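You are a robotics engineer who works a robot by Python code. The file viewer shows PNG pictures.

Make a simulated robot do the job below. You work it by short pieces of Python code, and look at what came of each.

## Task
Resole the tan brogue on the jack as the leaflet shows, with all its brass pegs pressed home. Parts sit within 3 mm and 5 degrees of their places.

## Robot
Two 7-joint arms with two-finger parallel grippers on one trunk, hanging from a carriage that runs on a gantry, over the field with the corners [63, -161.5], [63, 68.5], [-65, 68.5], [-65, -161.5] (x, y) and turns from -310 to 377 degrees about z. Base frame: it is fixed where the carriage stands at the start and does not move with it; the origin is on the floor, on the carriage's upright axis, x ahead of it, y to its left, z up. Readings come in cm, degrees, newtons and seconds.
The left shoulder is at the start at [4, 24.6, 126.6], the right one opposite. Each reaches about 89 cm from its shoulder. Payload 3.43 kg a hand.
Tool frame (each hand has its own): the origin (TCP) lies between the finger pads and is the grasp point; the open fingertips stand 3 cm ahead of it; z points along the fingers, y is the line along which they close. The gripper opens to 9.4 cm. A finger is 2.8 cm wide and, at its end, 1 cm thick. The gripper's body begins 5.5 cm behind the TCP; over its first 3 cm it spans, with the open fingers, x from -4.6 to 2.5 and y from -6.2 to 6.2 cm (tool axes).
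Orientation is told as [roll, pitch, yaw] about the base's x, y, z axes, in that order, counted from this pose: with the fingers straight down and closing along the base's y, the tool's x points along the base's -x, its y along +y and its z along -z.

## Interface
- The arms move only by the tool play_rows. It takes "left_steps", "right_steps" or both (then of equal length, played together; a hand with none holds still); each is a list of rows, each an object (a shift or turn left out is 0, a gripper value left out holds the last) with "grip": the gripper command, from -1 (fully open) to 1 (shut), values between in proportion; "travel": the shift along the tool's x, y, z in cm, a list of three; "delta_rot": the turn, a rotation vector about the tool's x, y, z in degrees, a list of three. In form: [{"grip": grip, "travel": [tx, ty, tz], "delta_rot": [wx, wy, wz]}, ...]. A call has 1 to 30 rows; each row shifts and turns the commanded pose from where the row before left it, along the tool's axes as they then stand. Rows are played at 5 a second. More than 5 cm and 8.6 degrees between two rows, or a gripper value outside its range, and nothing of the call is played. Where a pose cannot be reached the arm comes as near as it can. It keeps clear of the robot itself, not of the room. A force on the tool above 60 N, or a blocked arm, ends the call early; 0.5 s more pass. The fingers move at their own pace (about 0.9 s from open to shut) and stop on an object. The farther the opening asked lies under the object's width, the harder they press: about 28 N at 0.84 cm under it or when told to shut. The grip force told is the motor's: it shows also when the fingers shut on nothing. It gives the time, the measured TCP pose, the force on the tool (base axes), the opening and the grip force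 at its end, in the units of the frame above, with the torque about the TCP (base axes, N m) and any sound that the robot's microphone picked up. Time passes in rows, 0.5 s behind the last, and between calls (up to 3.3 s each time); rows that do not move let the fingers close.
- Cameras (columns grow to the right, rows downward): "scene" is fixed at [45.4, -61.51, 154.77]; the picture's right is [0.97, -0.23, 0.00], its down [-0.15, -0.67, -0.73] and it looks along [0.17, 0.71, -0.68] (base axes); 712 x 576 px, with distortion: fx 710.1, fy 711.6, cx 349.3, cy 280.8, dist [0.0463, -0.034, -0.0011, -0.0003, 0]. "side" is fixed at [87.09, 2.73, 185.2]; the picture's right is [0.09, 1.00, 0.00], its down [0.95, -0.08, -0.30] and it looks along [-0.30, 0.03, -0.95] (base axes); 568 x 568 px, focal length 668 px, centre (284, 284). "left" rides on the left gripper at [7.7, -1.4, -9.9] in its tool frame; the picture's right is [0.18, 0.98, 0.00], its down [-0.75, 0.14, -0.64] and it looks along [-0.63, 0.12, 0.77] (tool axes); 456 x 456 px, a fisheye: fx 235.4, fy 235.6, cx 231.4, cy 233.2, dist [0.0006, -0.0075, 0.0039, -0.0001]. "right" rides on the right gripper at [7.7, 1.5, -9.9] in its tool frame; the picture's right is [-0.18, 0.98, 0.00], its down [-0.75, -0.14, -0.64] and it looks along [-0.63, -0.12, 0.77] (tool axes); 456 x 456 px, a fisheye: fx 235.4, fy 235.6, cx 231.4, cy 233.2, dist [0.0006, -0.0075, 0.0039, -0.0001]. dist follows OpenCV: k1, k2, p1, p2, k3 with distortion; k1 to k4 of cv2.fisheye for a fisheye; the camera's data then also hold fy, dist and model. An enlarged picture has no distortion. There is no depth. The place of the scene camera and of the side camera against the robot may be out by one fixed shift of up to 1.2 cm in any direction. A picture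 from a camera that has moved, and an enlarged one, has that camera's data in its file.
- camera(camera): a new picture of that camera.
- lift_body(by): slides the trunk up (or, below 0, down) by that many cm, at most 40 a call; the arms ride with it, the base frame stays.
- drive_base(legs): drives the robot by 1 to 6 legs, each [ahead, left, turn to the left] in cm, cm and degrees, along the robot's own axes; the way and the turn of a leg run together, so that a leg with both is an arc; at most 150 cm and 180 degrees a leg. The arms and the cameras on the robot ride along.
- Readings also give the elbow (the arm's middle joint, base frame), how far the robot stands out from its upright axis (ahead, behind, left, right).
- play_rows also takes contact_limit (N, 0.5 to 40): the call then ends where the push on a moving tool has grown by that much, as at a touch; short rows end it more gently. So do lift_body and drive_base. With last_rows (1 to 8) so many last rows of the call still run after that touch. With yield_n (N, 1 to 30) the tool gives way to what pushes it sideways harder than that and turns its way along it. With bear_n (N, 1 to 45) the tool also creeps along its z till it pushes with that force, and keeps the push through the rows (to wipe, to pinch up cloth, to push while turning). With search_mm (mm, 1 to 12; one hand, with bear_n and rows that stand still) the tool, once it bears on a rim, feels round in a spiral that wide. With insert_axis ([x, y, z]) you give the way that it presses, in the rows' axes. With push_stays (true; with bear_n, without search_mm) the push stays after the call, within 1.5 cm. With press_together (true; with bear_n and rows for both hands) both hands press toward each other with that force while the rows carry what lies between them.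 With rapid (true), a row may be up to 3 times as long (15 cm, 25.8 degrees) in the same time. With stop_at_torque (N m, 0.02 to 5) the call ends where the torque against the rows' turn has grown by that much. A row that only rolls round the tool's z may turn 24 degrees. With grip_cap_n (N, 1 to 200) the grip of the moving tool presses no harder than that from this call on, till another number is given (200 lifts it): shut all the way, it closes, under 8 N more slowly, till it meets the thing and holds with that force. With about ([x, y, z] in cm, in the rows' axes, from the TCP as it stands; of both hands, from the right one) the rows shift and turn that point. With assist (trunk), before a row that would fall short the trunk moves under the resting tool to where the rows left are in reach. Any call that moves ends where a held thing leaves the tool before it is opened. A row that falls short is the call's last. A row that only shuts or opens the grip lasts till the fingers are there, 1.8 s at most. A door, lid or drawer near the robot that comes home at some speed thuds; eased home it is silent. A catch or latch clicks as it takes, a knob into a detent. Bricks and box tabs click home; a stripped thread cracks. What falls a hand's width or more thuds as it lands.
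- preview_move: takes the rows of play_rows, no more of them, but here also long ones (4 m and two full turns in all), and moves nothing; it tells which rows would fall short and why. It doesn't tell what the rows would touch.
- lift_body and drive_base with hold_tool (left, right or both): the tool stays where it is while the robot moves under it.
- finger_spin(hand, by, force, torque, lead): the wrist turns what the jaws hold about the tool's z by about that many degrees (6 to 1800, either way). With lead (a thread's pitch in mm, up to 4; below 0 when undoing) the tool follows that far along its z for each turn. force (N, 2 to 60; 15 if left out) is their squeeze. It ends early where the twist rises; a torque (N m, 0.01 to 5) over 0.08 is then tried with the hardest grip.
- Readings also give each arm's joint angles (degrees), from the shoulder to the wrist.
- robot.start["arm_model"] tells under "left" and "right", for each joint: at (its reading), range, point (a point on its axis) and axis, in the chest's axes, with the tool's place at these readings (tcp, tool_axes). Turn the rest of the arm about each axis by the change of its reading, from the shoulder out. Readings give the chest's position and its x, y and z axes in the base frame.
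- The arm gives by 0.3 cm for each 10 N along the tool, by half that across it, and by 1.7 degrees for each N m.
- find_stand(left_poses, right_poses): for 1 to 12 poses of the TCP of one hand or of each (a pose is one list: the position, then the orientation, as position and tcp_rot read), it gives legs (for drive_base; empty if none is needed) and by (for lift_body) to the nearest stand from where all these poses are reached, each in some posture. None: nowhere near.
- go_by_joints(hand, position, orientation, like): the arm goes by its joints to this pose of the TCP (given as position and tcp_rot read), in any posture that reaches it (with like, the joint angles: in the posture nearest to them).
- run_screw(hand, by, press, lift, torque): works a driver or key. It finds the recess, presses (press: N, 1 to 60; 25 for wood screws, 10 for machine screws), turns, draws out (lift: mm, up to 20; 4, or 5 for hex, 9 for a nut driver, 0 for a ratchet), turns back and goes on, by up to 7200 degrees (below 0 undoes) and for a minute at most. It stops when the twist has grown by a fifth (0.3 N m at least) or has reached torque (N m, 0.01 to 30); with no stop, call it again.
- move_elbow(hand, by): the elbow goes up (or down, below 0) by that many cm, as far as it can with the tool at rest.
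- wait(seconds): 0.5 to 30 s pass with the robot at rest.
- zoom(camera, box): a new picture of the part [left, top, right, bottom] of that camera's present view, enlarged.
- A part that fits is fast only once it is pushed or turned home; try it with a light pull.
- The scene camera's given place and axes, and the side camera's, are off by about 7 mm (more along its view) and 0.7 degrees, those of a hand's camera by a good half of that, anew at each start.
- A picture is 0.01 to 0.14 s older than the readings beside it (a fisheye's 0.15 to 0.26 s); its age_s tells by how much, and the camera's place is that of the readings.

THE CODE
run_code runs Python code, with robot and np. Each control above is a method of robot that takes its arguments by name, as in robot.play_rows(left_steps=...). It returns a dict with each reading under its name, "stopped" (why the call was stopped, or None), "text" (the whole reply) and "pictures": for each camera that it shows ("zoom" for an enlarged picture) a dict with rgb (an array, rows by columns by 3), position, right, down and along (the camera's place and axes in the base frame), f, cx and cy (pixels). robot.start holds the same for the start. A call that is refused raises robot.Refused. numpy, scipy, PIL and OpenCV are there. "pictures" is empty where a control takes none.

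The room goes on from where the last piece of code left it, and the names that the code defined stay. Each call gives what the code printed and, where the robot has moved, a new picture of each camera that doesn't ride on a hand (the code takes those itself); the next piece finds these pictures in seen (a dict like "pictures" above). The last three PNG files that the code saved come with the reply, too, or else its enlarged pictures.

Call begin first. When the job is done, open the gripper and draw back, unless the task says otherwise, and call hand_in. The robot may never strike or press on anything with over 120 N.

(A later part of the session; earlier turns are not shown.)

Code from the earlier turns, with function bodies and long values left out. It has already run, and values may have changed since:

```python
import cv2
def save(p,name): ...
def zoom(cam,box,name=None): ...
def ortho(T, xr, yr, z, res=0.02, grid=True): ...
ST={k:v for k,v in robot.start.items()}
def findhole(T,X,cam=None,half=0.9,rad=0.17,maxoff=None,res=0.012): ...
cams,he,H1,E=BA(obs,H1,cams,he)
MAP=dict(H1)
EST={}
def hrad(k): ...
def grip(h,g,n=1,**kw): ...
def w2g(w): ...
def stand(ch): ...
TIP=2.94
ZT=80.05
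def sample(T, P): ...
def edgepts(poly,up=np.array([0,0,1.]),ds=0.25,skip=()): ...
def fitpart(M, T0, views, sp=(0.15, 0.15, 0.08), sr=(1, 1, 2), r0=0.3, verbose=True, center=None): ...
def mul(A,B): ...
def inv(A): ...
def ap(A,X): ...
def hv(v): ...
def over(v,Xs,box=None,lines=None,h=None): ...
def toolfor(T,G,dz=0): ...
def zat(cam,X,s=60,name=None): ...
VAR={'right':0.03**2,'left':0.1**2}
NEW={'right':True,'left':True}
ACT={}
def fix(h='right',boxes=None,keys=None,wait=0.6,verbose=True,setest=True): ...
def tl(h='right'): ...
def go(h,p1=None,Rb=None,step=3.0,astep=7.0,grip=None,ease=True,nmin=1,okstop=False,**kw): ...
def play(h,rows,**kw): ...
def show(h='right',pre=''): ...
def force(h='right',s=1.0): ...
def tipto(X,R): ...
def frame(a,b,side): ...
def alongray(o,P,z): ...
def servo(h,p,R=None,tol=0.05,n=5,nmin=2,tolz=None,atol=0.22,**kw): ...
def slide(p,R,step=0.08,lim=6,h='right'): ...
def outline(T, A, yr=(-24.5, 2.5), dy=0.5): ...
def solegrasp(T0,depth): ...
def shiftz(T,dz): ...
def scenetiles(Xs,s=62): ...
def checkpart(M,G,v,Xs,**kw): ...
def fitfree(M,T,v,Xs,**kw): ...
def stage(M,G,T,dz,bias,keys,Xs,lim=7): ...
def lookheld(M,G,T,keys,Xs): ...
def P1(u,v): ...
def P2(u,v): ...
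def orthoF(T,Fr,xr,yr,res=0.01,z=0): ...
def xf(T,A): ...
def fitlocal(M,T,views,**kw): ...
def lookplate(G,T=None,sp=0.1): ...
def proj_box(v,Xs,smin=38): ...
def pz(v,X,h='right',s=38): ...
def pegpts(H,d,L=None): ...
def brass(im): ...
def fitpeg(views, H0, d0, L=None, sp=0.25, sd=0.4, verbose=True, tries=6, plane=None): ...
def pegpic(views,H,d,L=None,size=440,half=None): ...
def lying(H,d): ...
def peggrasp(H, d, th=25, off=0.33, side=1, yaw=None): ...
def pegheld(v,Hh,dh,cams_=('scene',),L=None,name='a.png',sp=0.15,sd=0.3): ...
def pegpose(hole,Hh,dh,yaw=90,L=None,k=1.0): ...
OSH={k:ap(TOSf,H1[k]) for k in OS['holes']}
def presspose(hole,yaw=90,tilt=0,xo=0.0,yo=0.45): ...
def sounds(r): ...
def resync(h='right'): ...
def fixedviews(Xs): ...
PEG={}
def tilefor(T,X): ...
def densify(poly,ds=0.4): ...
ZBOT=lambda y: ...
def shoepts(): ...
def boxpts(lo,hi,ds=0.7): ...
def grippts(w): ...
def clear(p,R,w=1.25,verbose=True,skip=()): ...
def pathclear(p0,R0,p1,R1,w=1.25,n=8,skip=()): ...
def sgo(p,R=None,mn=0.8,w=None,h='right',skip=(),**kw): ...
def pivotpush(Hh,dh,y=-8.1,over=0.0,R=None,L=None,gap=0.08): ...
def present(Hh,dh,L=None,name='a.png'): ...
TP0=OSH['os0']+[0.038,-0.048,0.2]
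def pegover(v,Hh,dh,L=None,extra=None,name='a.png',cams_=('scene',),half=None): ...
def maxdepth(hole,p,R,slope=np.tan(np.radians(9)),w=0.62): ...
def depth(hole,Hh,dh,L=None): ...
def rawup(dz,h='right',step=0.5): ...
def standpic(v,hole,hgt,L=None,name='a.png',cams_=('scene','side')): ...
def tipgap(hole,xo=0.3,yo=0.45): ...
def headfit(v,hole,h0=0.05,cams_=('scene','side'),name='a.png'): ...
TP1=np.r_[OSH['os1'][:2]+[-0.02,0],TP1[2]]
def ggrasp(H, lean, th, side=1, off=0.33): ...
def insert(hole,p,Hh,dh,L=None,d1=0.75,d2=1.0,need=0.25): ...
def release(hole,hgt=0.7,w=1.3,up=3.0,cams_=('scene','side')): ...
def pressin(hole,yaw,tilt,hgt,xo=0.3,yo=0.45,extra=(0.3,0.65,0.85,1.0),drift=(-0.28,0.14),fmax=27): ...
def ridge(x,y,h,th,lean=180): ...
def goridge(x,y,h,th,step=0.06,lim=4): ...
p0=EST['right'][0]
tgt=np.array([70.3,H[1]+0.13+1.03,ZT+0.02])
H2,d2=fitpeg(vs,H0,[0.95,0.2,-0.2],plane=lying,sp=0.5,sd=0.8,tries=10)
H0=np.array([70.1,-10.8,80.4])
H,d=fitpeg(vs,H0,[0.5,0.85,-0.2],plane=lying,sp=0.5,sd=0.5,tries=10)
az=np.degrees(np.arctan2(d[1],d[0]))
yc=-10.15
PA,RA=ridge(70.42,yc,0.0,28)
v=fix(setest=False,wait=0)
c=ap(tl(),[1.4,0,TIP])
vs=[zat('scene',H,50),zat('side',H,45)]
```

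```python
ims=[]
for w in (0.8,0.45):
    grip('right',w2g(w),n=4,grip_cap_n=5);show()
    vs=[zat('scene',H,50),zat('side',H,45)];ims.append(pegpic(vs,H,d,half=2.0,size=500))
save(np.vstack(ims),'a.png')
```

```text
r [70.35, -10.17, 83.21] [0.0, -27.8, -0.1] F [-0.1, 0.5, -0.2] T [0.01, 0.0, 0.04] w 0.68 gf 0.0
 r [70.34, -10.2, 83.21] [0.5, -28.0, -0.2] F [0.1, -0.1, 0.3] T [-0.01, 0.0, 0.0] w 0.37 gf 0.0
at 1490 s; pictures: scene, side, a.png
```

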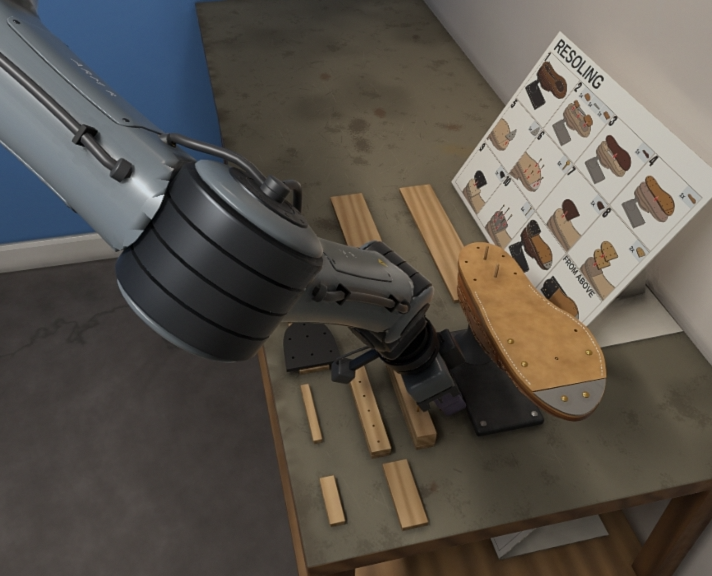

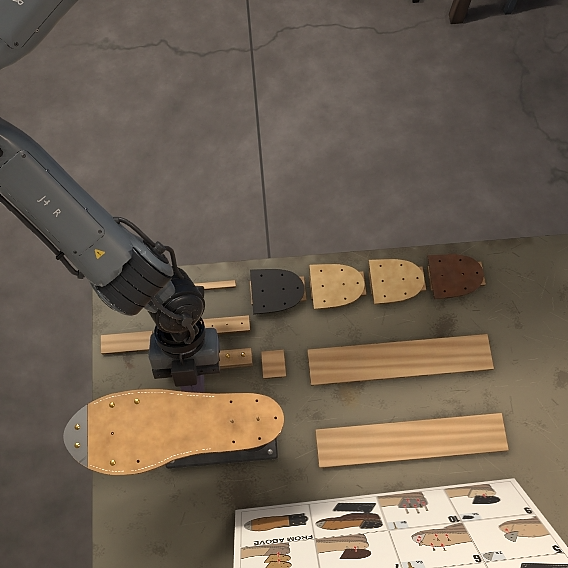

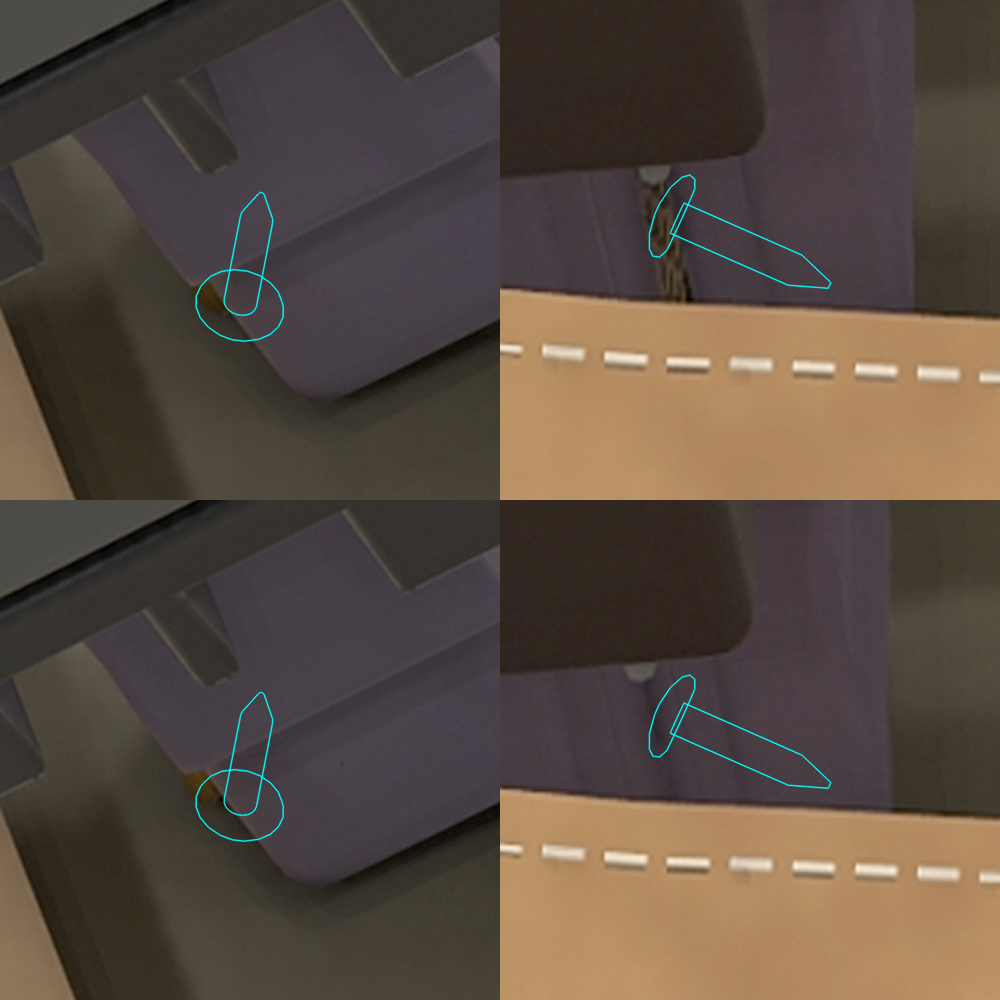

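```python
grip('right',w2g(1.25),n=4,grip_cap_n=5);show()
go('right',EST['right'][0]+[0,0,1.2],step=0.2);sgo(EST['right'][0]+[-1,4,2],step=1,mn=0.4);v=fix()
H0=np.array([69.95,-10.3,80.4]);vs=[zat('scene',H0,50),zat('side',H0,45)]
H,d=fitpeg(vs,H0,[0.9,0.3,-0.2],plane=lying,sp=0.5,sd=0.7,tries=10);save(pegpic(vs,H,d,half=2.0,size=500),'a.png');PEG['P4']=(H,d)
az=np.degrees(np.arctan2(d[1],d[0]));print('az',az)
```

```text
r [70.18, -10.16, 83.32] [0.4, -28.0, -0.2] F [0.2, -0.3, -0.1] T [-0.02, 0.01, 0.0] w 1.26 gf 0.0
fix [69.32  -6.199 86.545] [  0.519 -27.979  -0.149] n 6 e 0.63 sd 0.014 vs read [-0.001  0.034  0.054] vs est [-0.072 -0.071  0.044] [ 0.42 -0.16  0.01]
peg H [ 70.059 -10.033  80.399] d [ 0.976 -0.058 -0.208] tip [ 71.407 -10.113  80.111] score 0.45 moved [ 0.109  0.267 -0.001]
az -3.425729256729079
at 1496 s; pictures: scene, side, a.png
```

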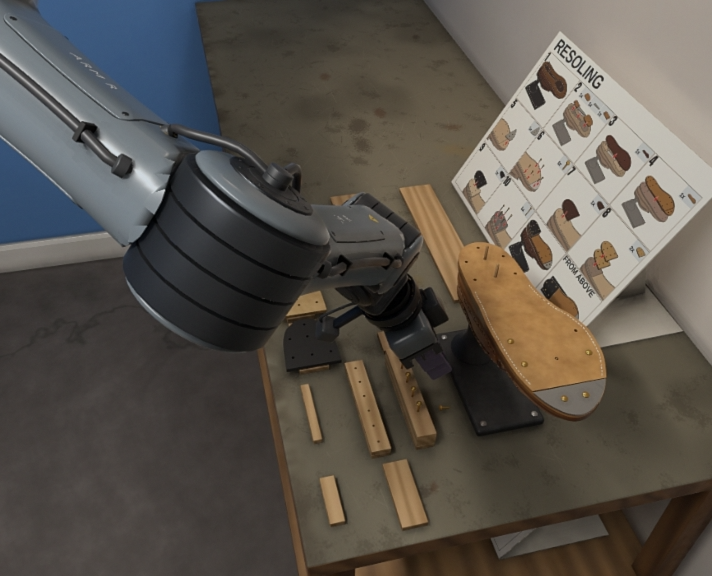

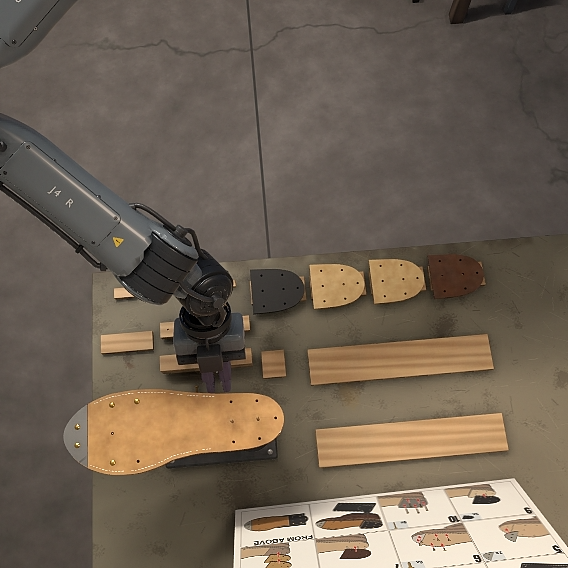

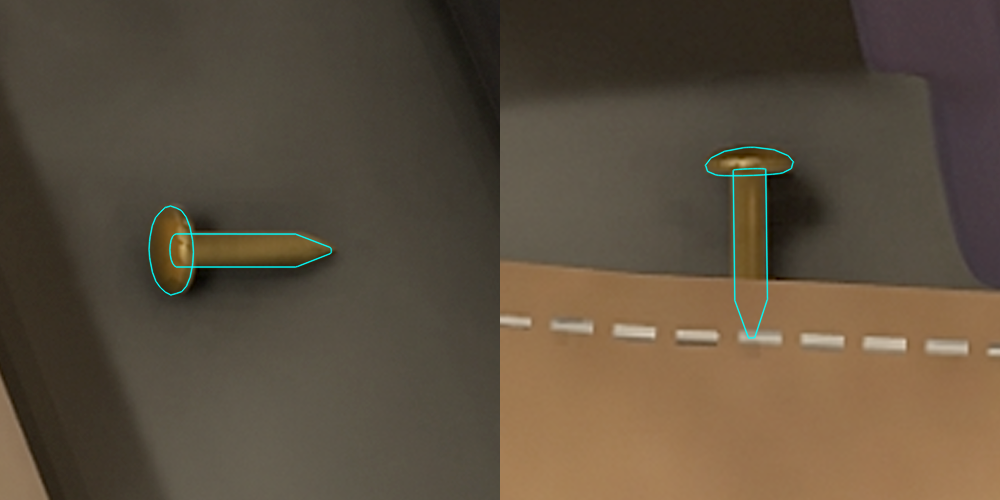

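```python
pg,Rg=peggrasp(H,d,th=26,off=0.28);clear(pg,Rg)
sgo(pg+[-0.2,0,1.8],Rg,step=0.7,mn=0.4,contact_limit=4);v=fix()
v=servo('right',pg+[0,0,0.9],Rg,tol=0.06,nmin=2,n=4,tolz=0.1,atol=0.4)
r,F=slide(pg+[0,0,-0.45],EST['right'][1],step=0.06,lim=2.5)
v=fix(setest=False,wait=0);EST['right']=ACT['right'];hz=ap(inv(tl()),H);print('corner',ap(tl(),[1.4,0,TIP]),'head in tool',hz)
if hz[2]<2.83 and abs(hz[1])<0.2:
    grip('right',1,grip_cap_n=10);grip('right',1,n=4);show()
    go('right',EST['right'][0]+[0,0,1.0],step=0.25);show()
    sgo(pg+[-1,0,4],mn=0.3,step=1.0);sgo([65,-8,93],mn=0.8,step=2);show()
    Hh,dh=present(hz*[1,0,1],tl()[0].T@d)
```

```text
[('finger-blk2', 0.76), ('finger-lpegs', 0.78), ('finger-jack', 0.81), ('body-shoe', 1.52)]
fix [ 69.44  -10.01   85.098] [ -0.248 -26.202  -3.109] n 6 e 0.51 sd 0.013 vs read [-0.049 -0.002 -0.027] vs est [-0.109  0.004 -0.008] [-0.23 -0.19  0.21]
servo 2 at [ 69.731 -10.002  84.279] [ -0.26 -26.15  -3.1 ] err [-0.018  0.012  0.073] [-0.24 -0.14  0.22] cmd err [-0.004  0.005  0.019] n 6
STOPPED stopped in row 17 (right hand): the force on the tool changed by as much as was asked; the comm
slide: z left 0.49 F [-0.3 -0.7  0.9] T [-0.03  0.01  0.  ]
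fix [ 69.745 -10.028  83.307] [ -0.239 -26.112  -3.1  ] n 6 e 0.59 sd 0.013 vs read [-0.003  0.01  -0.07 ] vs est [-0.002 -0.015 -0.041] [0.02 0.04 0.  ]
corner [ 69.781 -10.042  80.051] head in tool [0.998 0.024 2.749]
 r [69.59, -10.02, 83.24] [-0.3, -26.1, -3.1] F [0.3, -0.7, 0.8] T [0.01, 0.02, 0.02] w 0.61 gf 10.4
 r [69.68, -10.04, 84.26] [-0.2, -26.1, -3.1] F [-0.3, 0.6, 0.4] T [-0.01, -0.02, -0.03] w 0.61 gf 10.5
 r [64.89, -7.83, 93.15] [-0.3, -26.3, -3.2] F [0.3, -0.5, -0.4] T [0.01, -0.01, 0.0] w 0.61 gf 10.2
in hand: head [0.813 0.007 2.682] dir [-0.77   0.101  0.631] pivot -50.7 side 5.8 tip world [60.264 -8.595 92.767]
at 1518 s; pictures: scene, side, a.png
```

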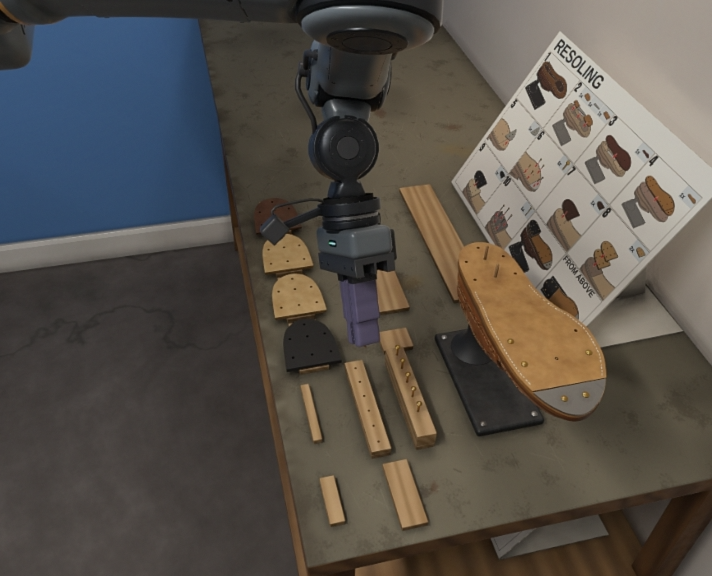

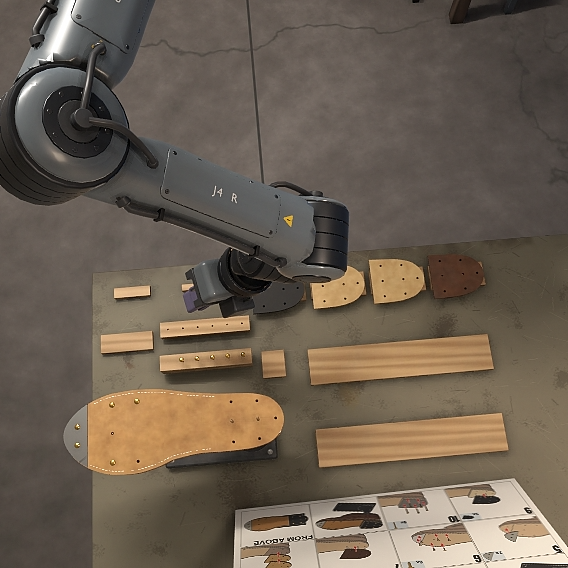

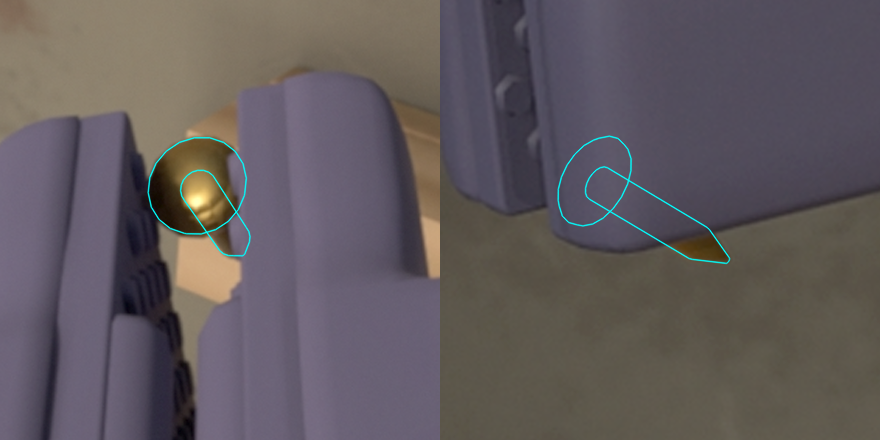

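```python
PEG.pop('P4')
sgo([57,-8.1,89],[0,0,0])
v=pivotpush(Hh,dh,over=0.1)
go('right',EST['right'][0]+[-1.8,0,1],step=0.5);v=fix(verbose=False)
Hh,dh=present(Hh+[0.1,0,-0.04],np.array([0,0.03,1.]),name='b.png');show()
if dh[2]>0.985:
    sgo([60,-14,104],[0,0,60]);stand([24.6,30,135.8]);VAR['right']=0.1**2;NEW['right']=True
    key='os6';hole=OSH[key].copy()
    p,Rr=pegpose(hole,Hh,dh,yaw=90);print(maxdepth(hole,p,Rr,slope=0.0))
    sgo([68,-10,107],[0,0,90]);sgo(p+[0,0,3],Rr)
    v=fix();MAP.pop(key)
    v=servo('right',p+[0,0,0.35],Rr,tol=0.045,nmin=3,n=7)
    show()
    vs=pegover(v,Hh,dh,extra=[hole])
```

```text
servo 3 at [58.964 -8.073 84.665] [-0.16  0.36  0.13] err [-0.047  0.027  0.055] [-0.16  0.36  0.13] cmd err [-0.018  0.007  0.018] n 15
(array([-1.3, -0.6, -1.1]), array([-0.03,  0.07,  0.  ]))
head to wall 0.02279633652867119
 r [60.38, -8.08, 85.08] [-0.2, 0.3, 0.1] F [-1.3, -0.6, -1.1] T [-0.03, 0.07, 0.0] w 0.62 gf 10.3
in hand: head [0.884 0.006 2.687] dir [ 0.059 -0.012  0.998] pivot 3.4 side -0.7 tip world [59.082 -9.446 92.51 ]
 r [60.02, -6.99, 95.71] [-32.2, 8.0, 12.3] F [-0.2, -0.2, 0.3] T [-0.01, -0.01, 0.01] w 0.62 gf 11.2
chest [24.22, 30.1, 135.96] [23.97, 30.16, 1.3]
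1.0798194462916229
fix [ 81.689 -14.9   105.318] [ 0.643 -3.073 89.813] n 23 e 0.22 sd 0.015 vs read [-0.015  0.023  0.037] vs est [-0.006  0.055  0.15 ] [-0.32 -0.07 -0.17]
servo 7 at [ 81.753 -14.917 102.52 ] [ 0.63 -3.57 89.79] err [0.058 0.039 0.002] [ 0.18 -0.09 -0.19] cmd err [ 0.007  0.006 -0.003] n 20
 r [81.79, -14.97, 102.6] [0.6, -3.6, 89.9] F [-0.1, -0.9, -0.7] T [0.0, 0.01, -0.01] w 0.62 gf 11.1
at 1560 s; pictures: scene, side, b.png, a.png
```

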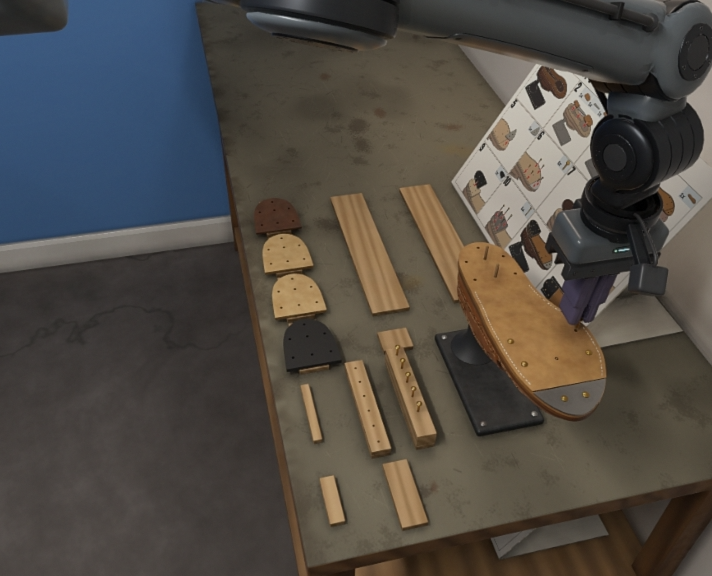

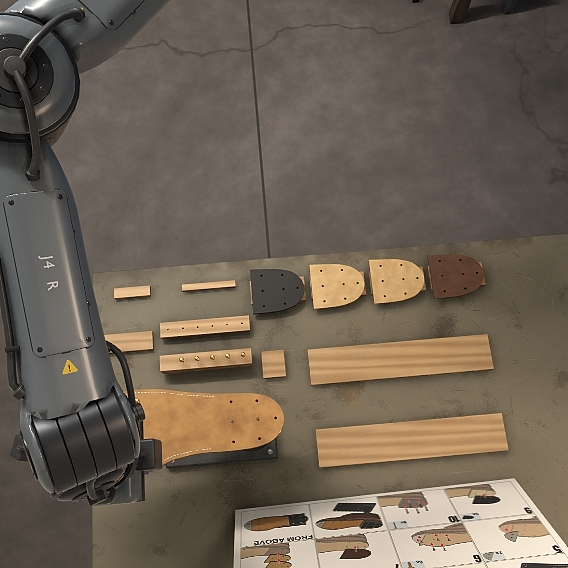

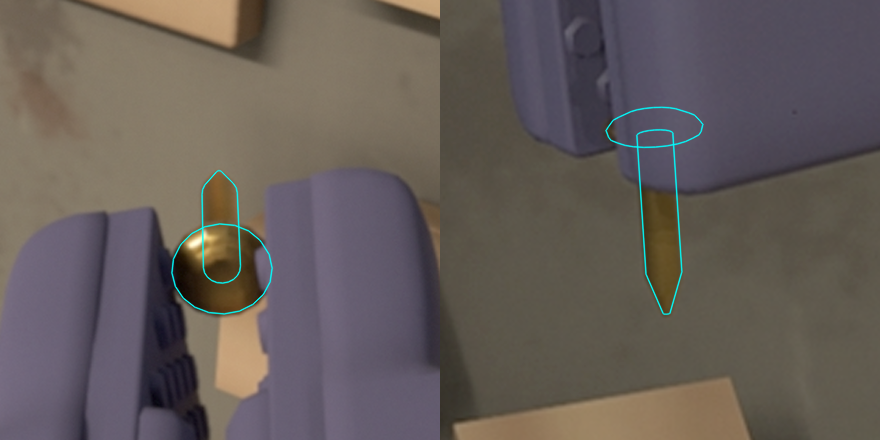

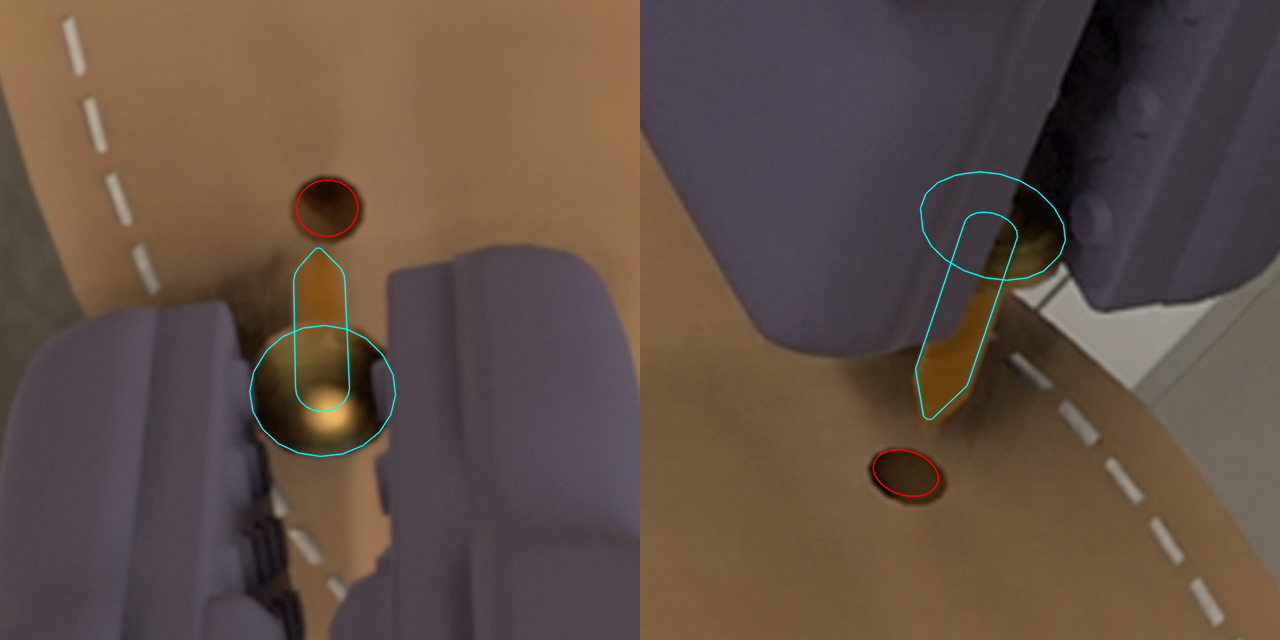

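```python
p=p+[-0.02,-0.01,0]
v,ok=insert(hole,p,Hh,dh)
vs=pegover(v,Hh,dh,extra=[hole],name='b.png')
if ok and depth(hole,Hh,dh)[0]>0.65 and ST['right_wrist_force'][2]<9: v,vs=release(hole,cams_=('scene',))
```

```text
STOPPED stopped in row 16 (right hand): the force on the tool changed by as much as was asked; the comm
slide: z left 0.28 F [ 0.7 -0.1 -0.9] T [-0.04  0.    0.  ]
depth (np.float64(0.41), array([ 0.11, -0.1 ]))
slide: z left 0.00 F [ 0.7 -1.9  3.8] T [-0.02 -0.01  0.03]
depth (np.float64(0.7), array([0.01, 0.01]))
 r [81.65, -14.95, 101.51] [0.4, -3.6, 89.8] F [0.7, -1.9, 3.8] T [-0.02, -0.01, 0.03] w 0.62 gf 10.9
[ 1.8 -1.   3.2]
 r [81.56, -15.03, 101.31] [1.1, -3.7, 89.9] F [-0.5, -0.1, 0.1] T [0.02, 0.0, -0.04] w 1.34 gf 0.0
at 1573 s; pictures: scene, side, b.png, a.png
```

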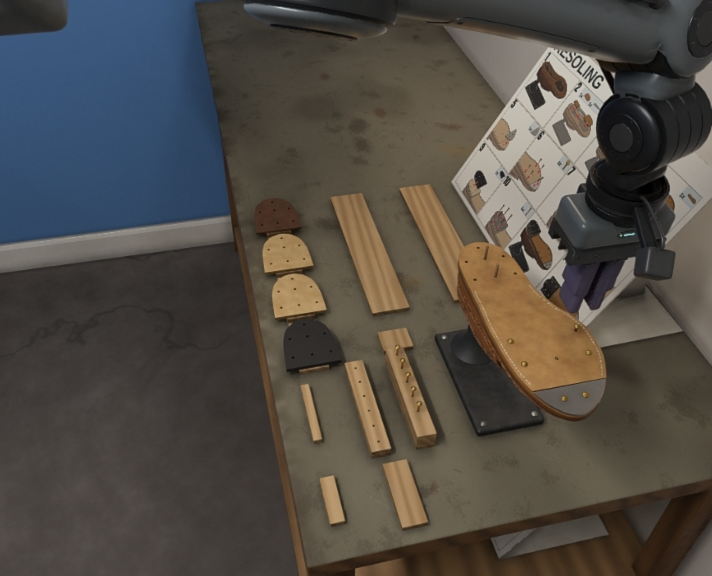

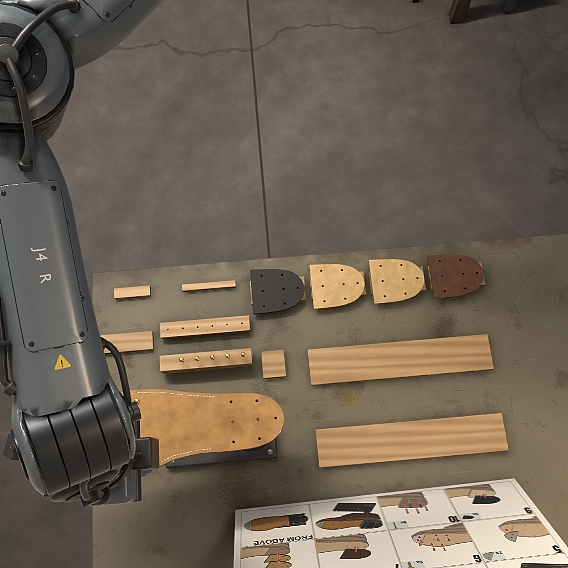

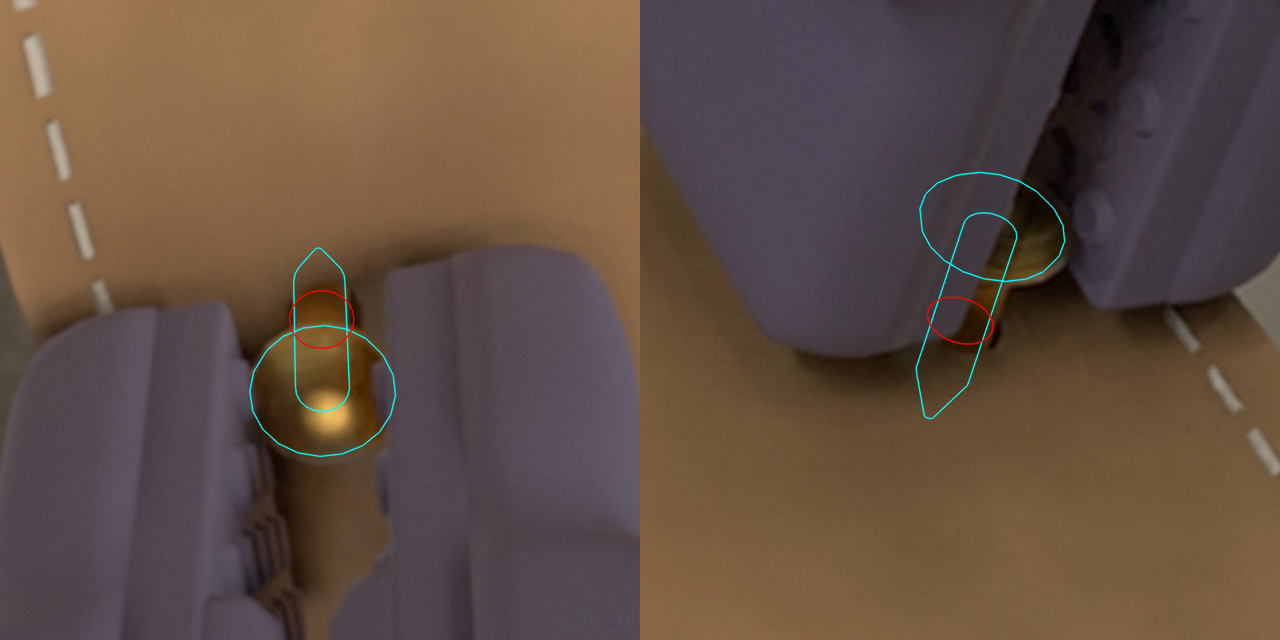

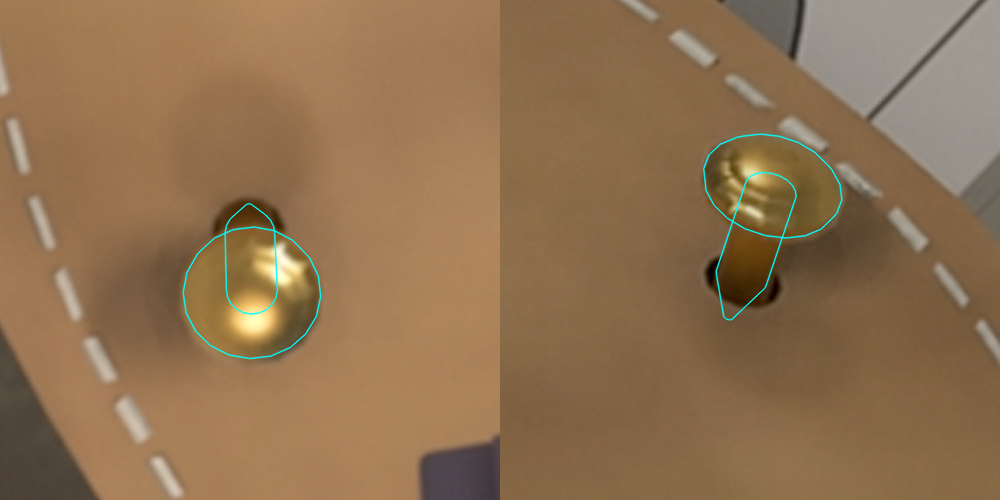

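```python
v=pressin(hole,90,0,0.85,drift=(-0.22,0.1),extra=(0.3,0.65,0.9,1.15))
sgo([66,-10,107],[0,0,90]);sgo([66,14,104],[0,0,90])
SH={'os0':np.r_[OSH['os0'][:2],TP0[2]],'os1':np.r_[OSH['os1'][:2],TP1[2]],'os2':OSH['os2'],'os3':OSH['os3'],'os5':OSH['os5'],'os6':OSH['os6']}
def headsheet(HS,h0=0.05,name='a.png'):
    rows=[[],[]]
    for k,X in HS.items():
        H=X+[0,0,h0]
        for i,c in enumerate(('scene','side')):
            rows[i].append(pegpic([zat(c,H,60 if c=='scene' else 48)],H,np.array([0,0,-1.]),L=0.31,size=250,half=0.7))
    save(np.vstack([np.hstack(r) for r in rows]),name)
headsheet(SH)
zat('scene',[78,-19,98],75,'b.png')
```

```text
servo 3 at [ 82.079 -15.369 102.244] [ 0.15  0.03 90.12] err [-0.027  0.01  -0.051] [-0.03  0.15  0.12] cmd err [-0.011  0.002 -0.015] n 17
cmd -0.3 F [-0.8 -1.  11. ] T [-0.05  0.06  0.03] gap 0.266 xy [ 0.004 -0.012]
cmd -0.65 F [-3.2  0.2 17.4] T [-0.04  0.14  0.02] gap 0.157 xy [-0.027 -0.018]
cmd -0.9 F [-5.1  0.8 23.8] T [ 0.    0.21 -0.02] gap 0.144 xy [-0.008 -0.027]
cmd -1.15 F [-7.4  0.7 28. ] T [-0.04  0.27 -0.02] gap 0.137 xy [ 0.004 -0.024]
at 1603 s; pictures: scene, side, a.png, b.png
```

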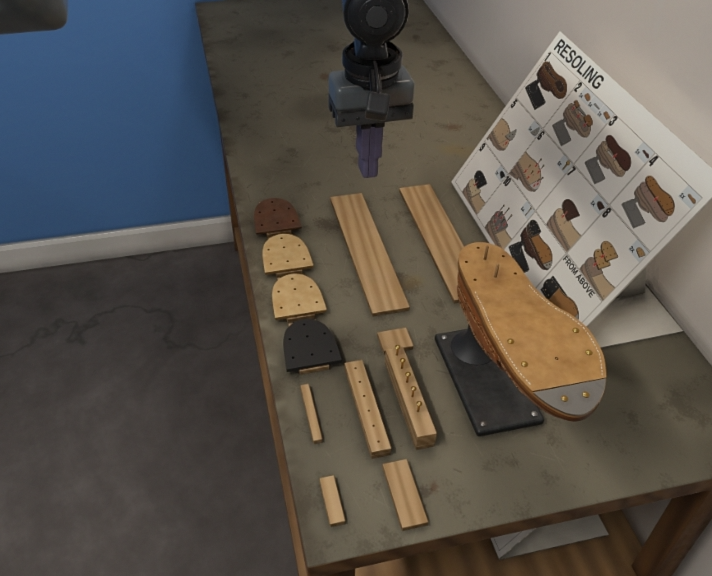

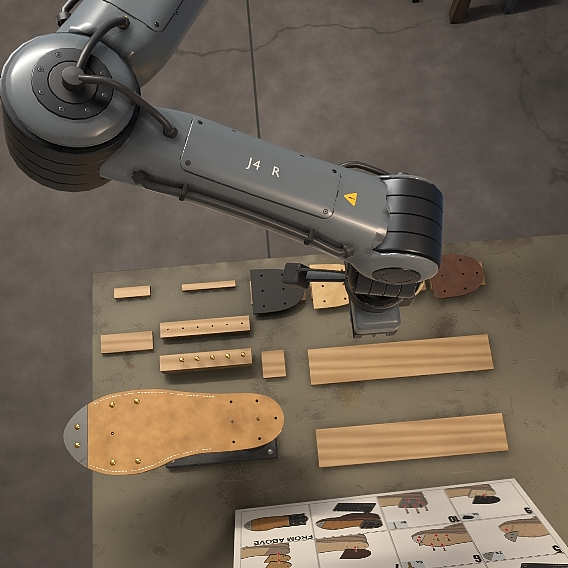

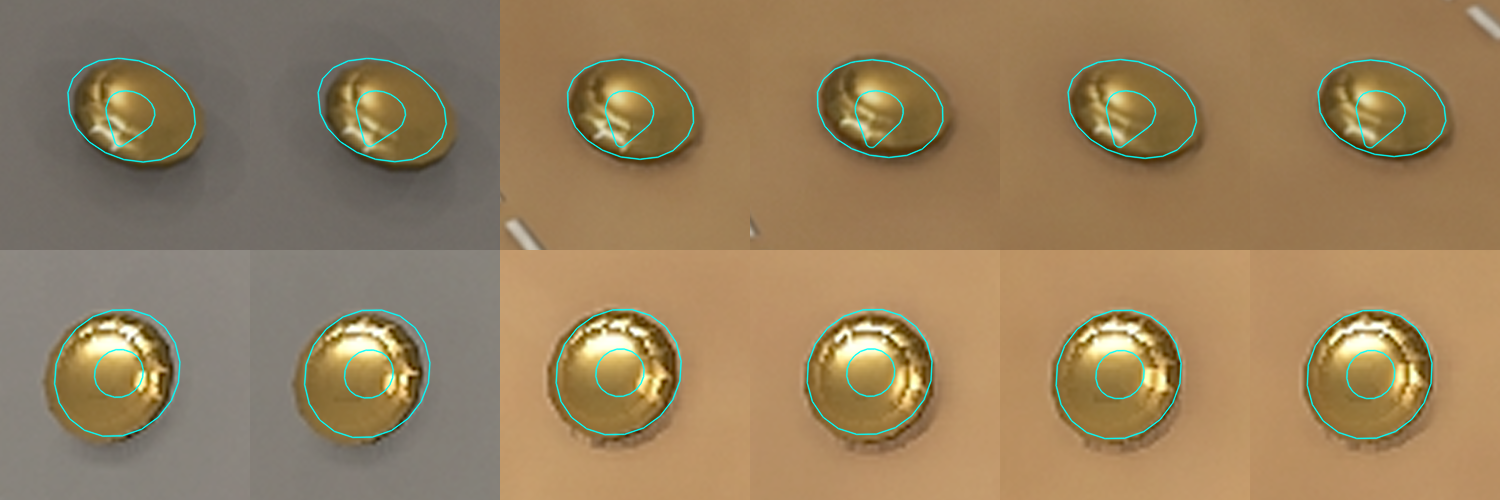

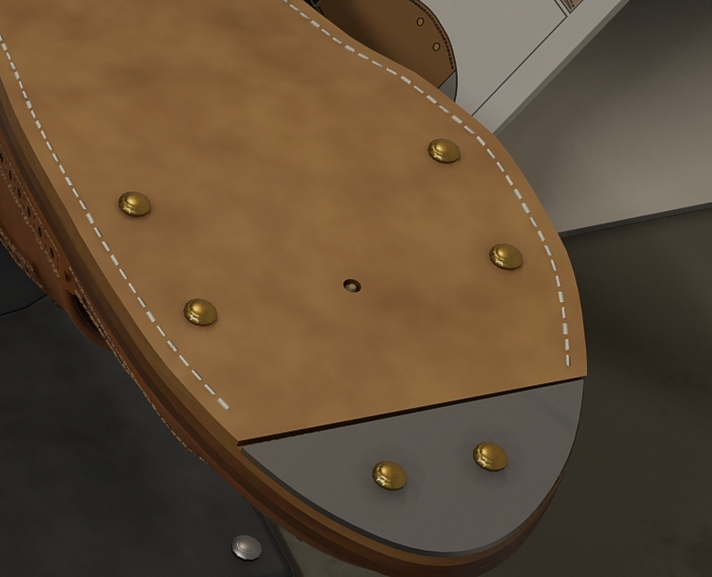

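```python
sgo([66,-8,107],[0,0,90]);sgo([72,-24,110],[0,0,90])
T=[zat('scene',[55.6,y,81.4],62) for y in (3,13,23,33)];Ts=[zat('side',[55.6,y,81.4],55) for y in (3,13,23,33)]
save(np.vstack([ortho(Ts,(50.5,60.5),(-2,40),81.4,res=0.028),ortho(T,(50.5,60.5),(-2,40),81.4,res=0.028)]),'a.png')
for k in sorted(H1):
    if k[:2] in('bk','ta','tb','dk'):
        out=[]
        for TT in (T,Ts):
            r=findhole(TT,H1[k],None,half=0.75,rad=hrad(k),maxoff=0.3);out.append(None if r is None else (r['X']-H1[k])[:2].round(2))
        print(k,H1[k].round(2),out)
z=zoom('side',[235,470,400,568]);save(cv2.resize(z['rgb'],None,fx=2,fy=2,interpolation=cv2.INTER_CUBIC)[::-1,::-1],'b.png')
z=zoom('scene',[445,150,645,312]);save(cv2.resize(z['rgb'],None,fx=1.7,fy=1.7,interpolation=cv2.INTER_CUBIC),'c.png')
```

```text
bk0 [52.99  1.45 81.48] [array([-0.,  0.]), array([ 0., -0.])]
bk1 [53.14  4.85 81.48] [array([-0.,  0.]), array([-0.,  0.])]
bk2 [55.6   1.46 81.47] [array([-0.,  0.]), array([ 0., -0.])]
bk3 [55.59  4.86 81.47] [array([-0.,  0.]), array([ 0., -0.])]
bk4 [55.58  7.16 81.47] [array([-0.,  0.]), array([0., 0.])]
bk5 [58.2   1.46 81.47] [array([-0., -0.]), array([-0., -0.])]
bk6 [58.04  4.86 81.47] [array([-0.,  0.]), array([-0., -0.])]
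dk0 [52.94 30.84 81.34] [array([-0., -0.]), array([0., 0.])]
dk1 [53.08 34.24 81.43] [array([-0., -0.]), array([-0.,  0.])]
dk2 [55.54 30.85 81.34] [array([-0.,  0.]), array([ 0., -0.])]
dk3 [55.53 34.25 81.43] [array([-0.  , -0.01]), array([-0., -0.])]
dk4 [55.52 36.55 81.48] [array([-0.  , -0.01]), array([-0., -0.])]
dk5 [58.14 30.86 81.34] [array([-0., -0.]), array([-0., -0.])]
dk6 [57.98 34.26 81.42] [array([-0., -0.]), array([-0., -0.])]
ta0 [52.98 11.25 81.38] [array([-0., -0.]), array([-0., -0.])]
ta1 [53.12 14.65 81.37] [array([-0., -0.]), array([-0., -0.])]
ta2 [55.58 11.26 81.37] [array([-0.,  0.]), array([-0., -0.])]
ta3 [55.57 14.66 81.37] [array([0., 0.]), array([-0., -0.])]
ta4 [55.56 16.96 81.37] [array([-0.,  0.]), array([-0., -0.])]
ta5 [58.18 11.26 81.37] [array([-0., -0.]), array([-0., -0.])]
ta6 [58.02 14.66 81.37] [array([-0., -0.]), array([-0., -0.])]
tb0 [52.96 21.05 81.38] [array([-0.  , -0.01]), array([-0., -0.])]
tb1 [53.1  24.45 81.38] [array([-0., -0.]), array([-0., -0.])]
tb2 [55.56 21.06 81.37] [array([-0.  , -0.01]), array([-0., -0.])]
tb3 [55.55 24.46 81.37] [array([-0., -0.]), array([ 0., -0.])]
tb4 [55.55 26.76 81.38] [array([-0., -0.]), array([ 0., -0.])]
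tb5 [58.16 21.07 81.37] [array([-0.,  0.]), array([-0., -0.])]
tb6 [58.   24.46 81.37] [array([-0.,  0.]), array([-0.,  0.])]
at 1608 s; pictures: scene, side, a.png, b.png, c.png
```

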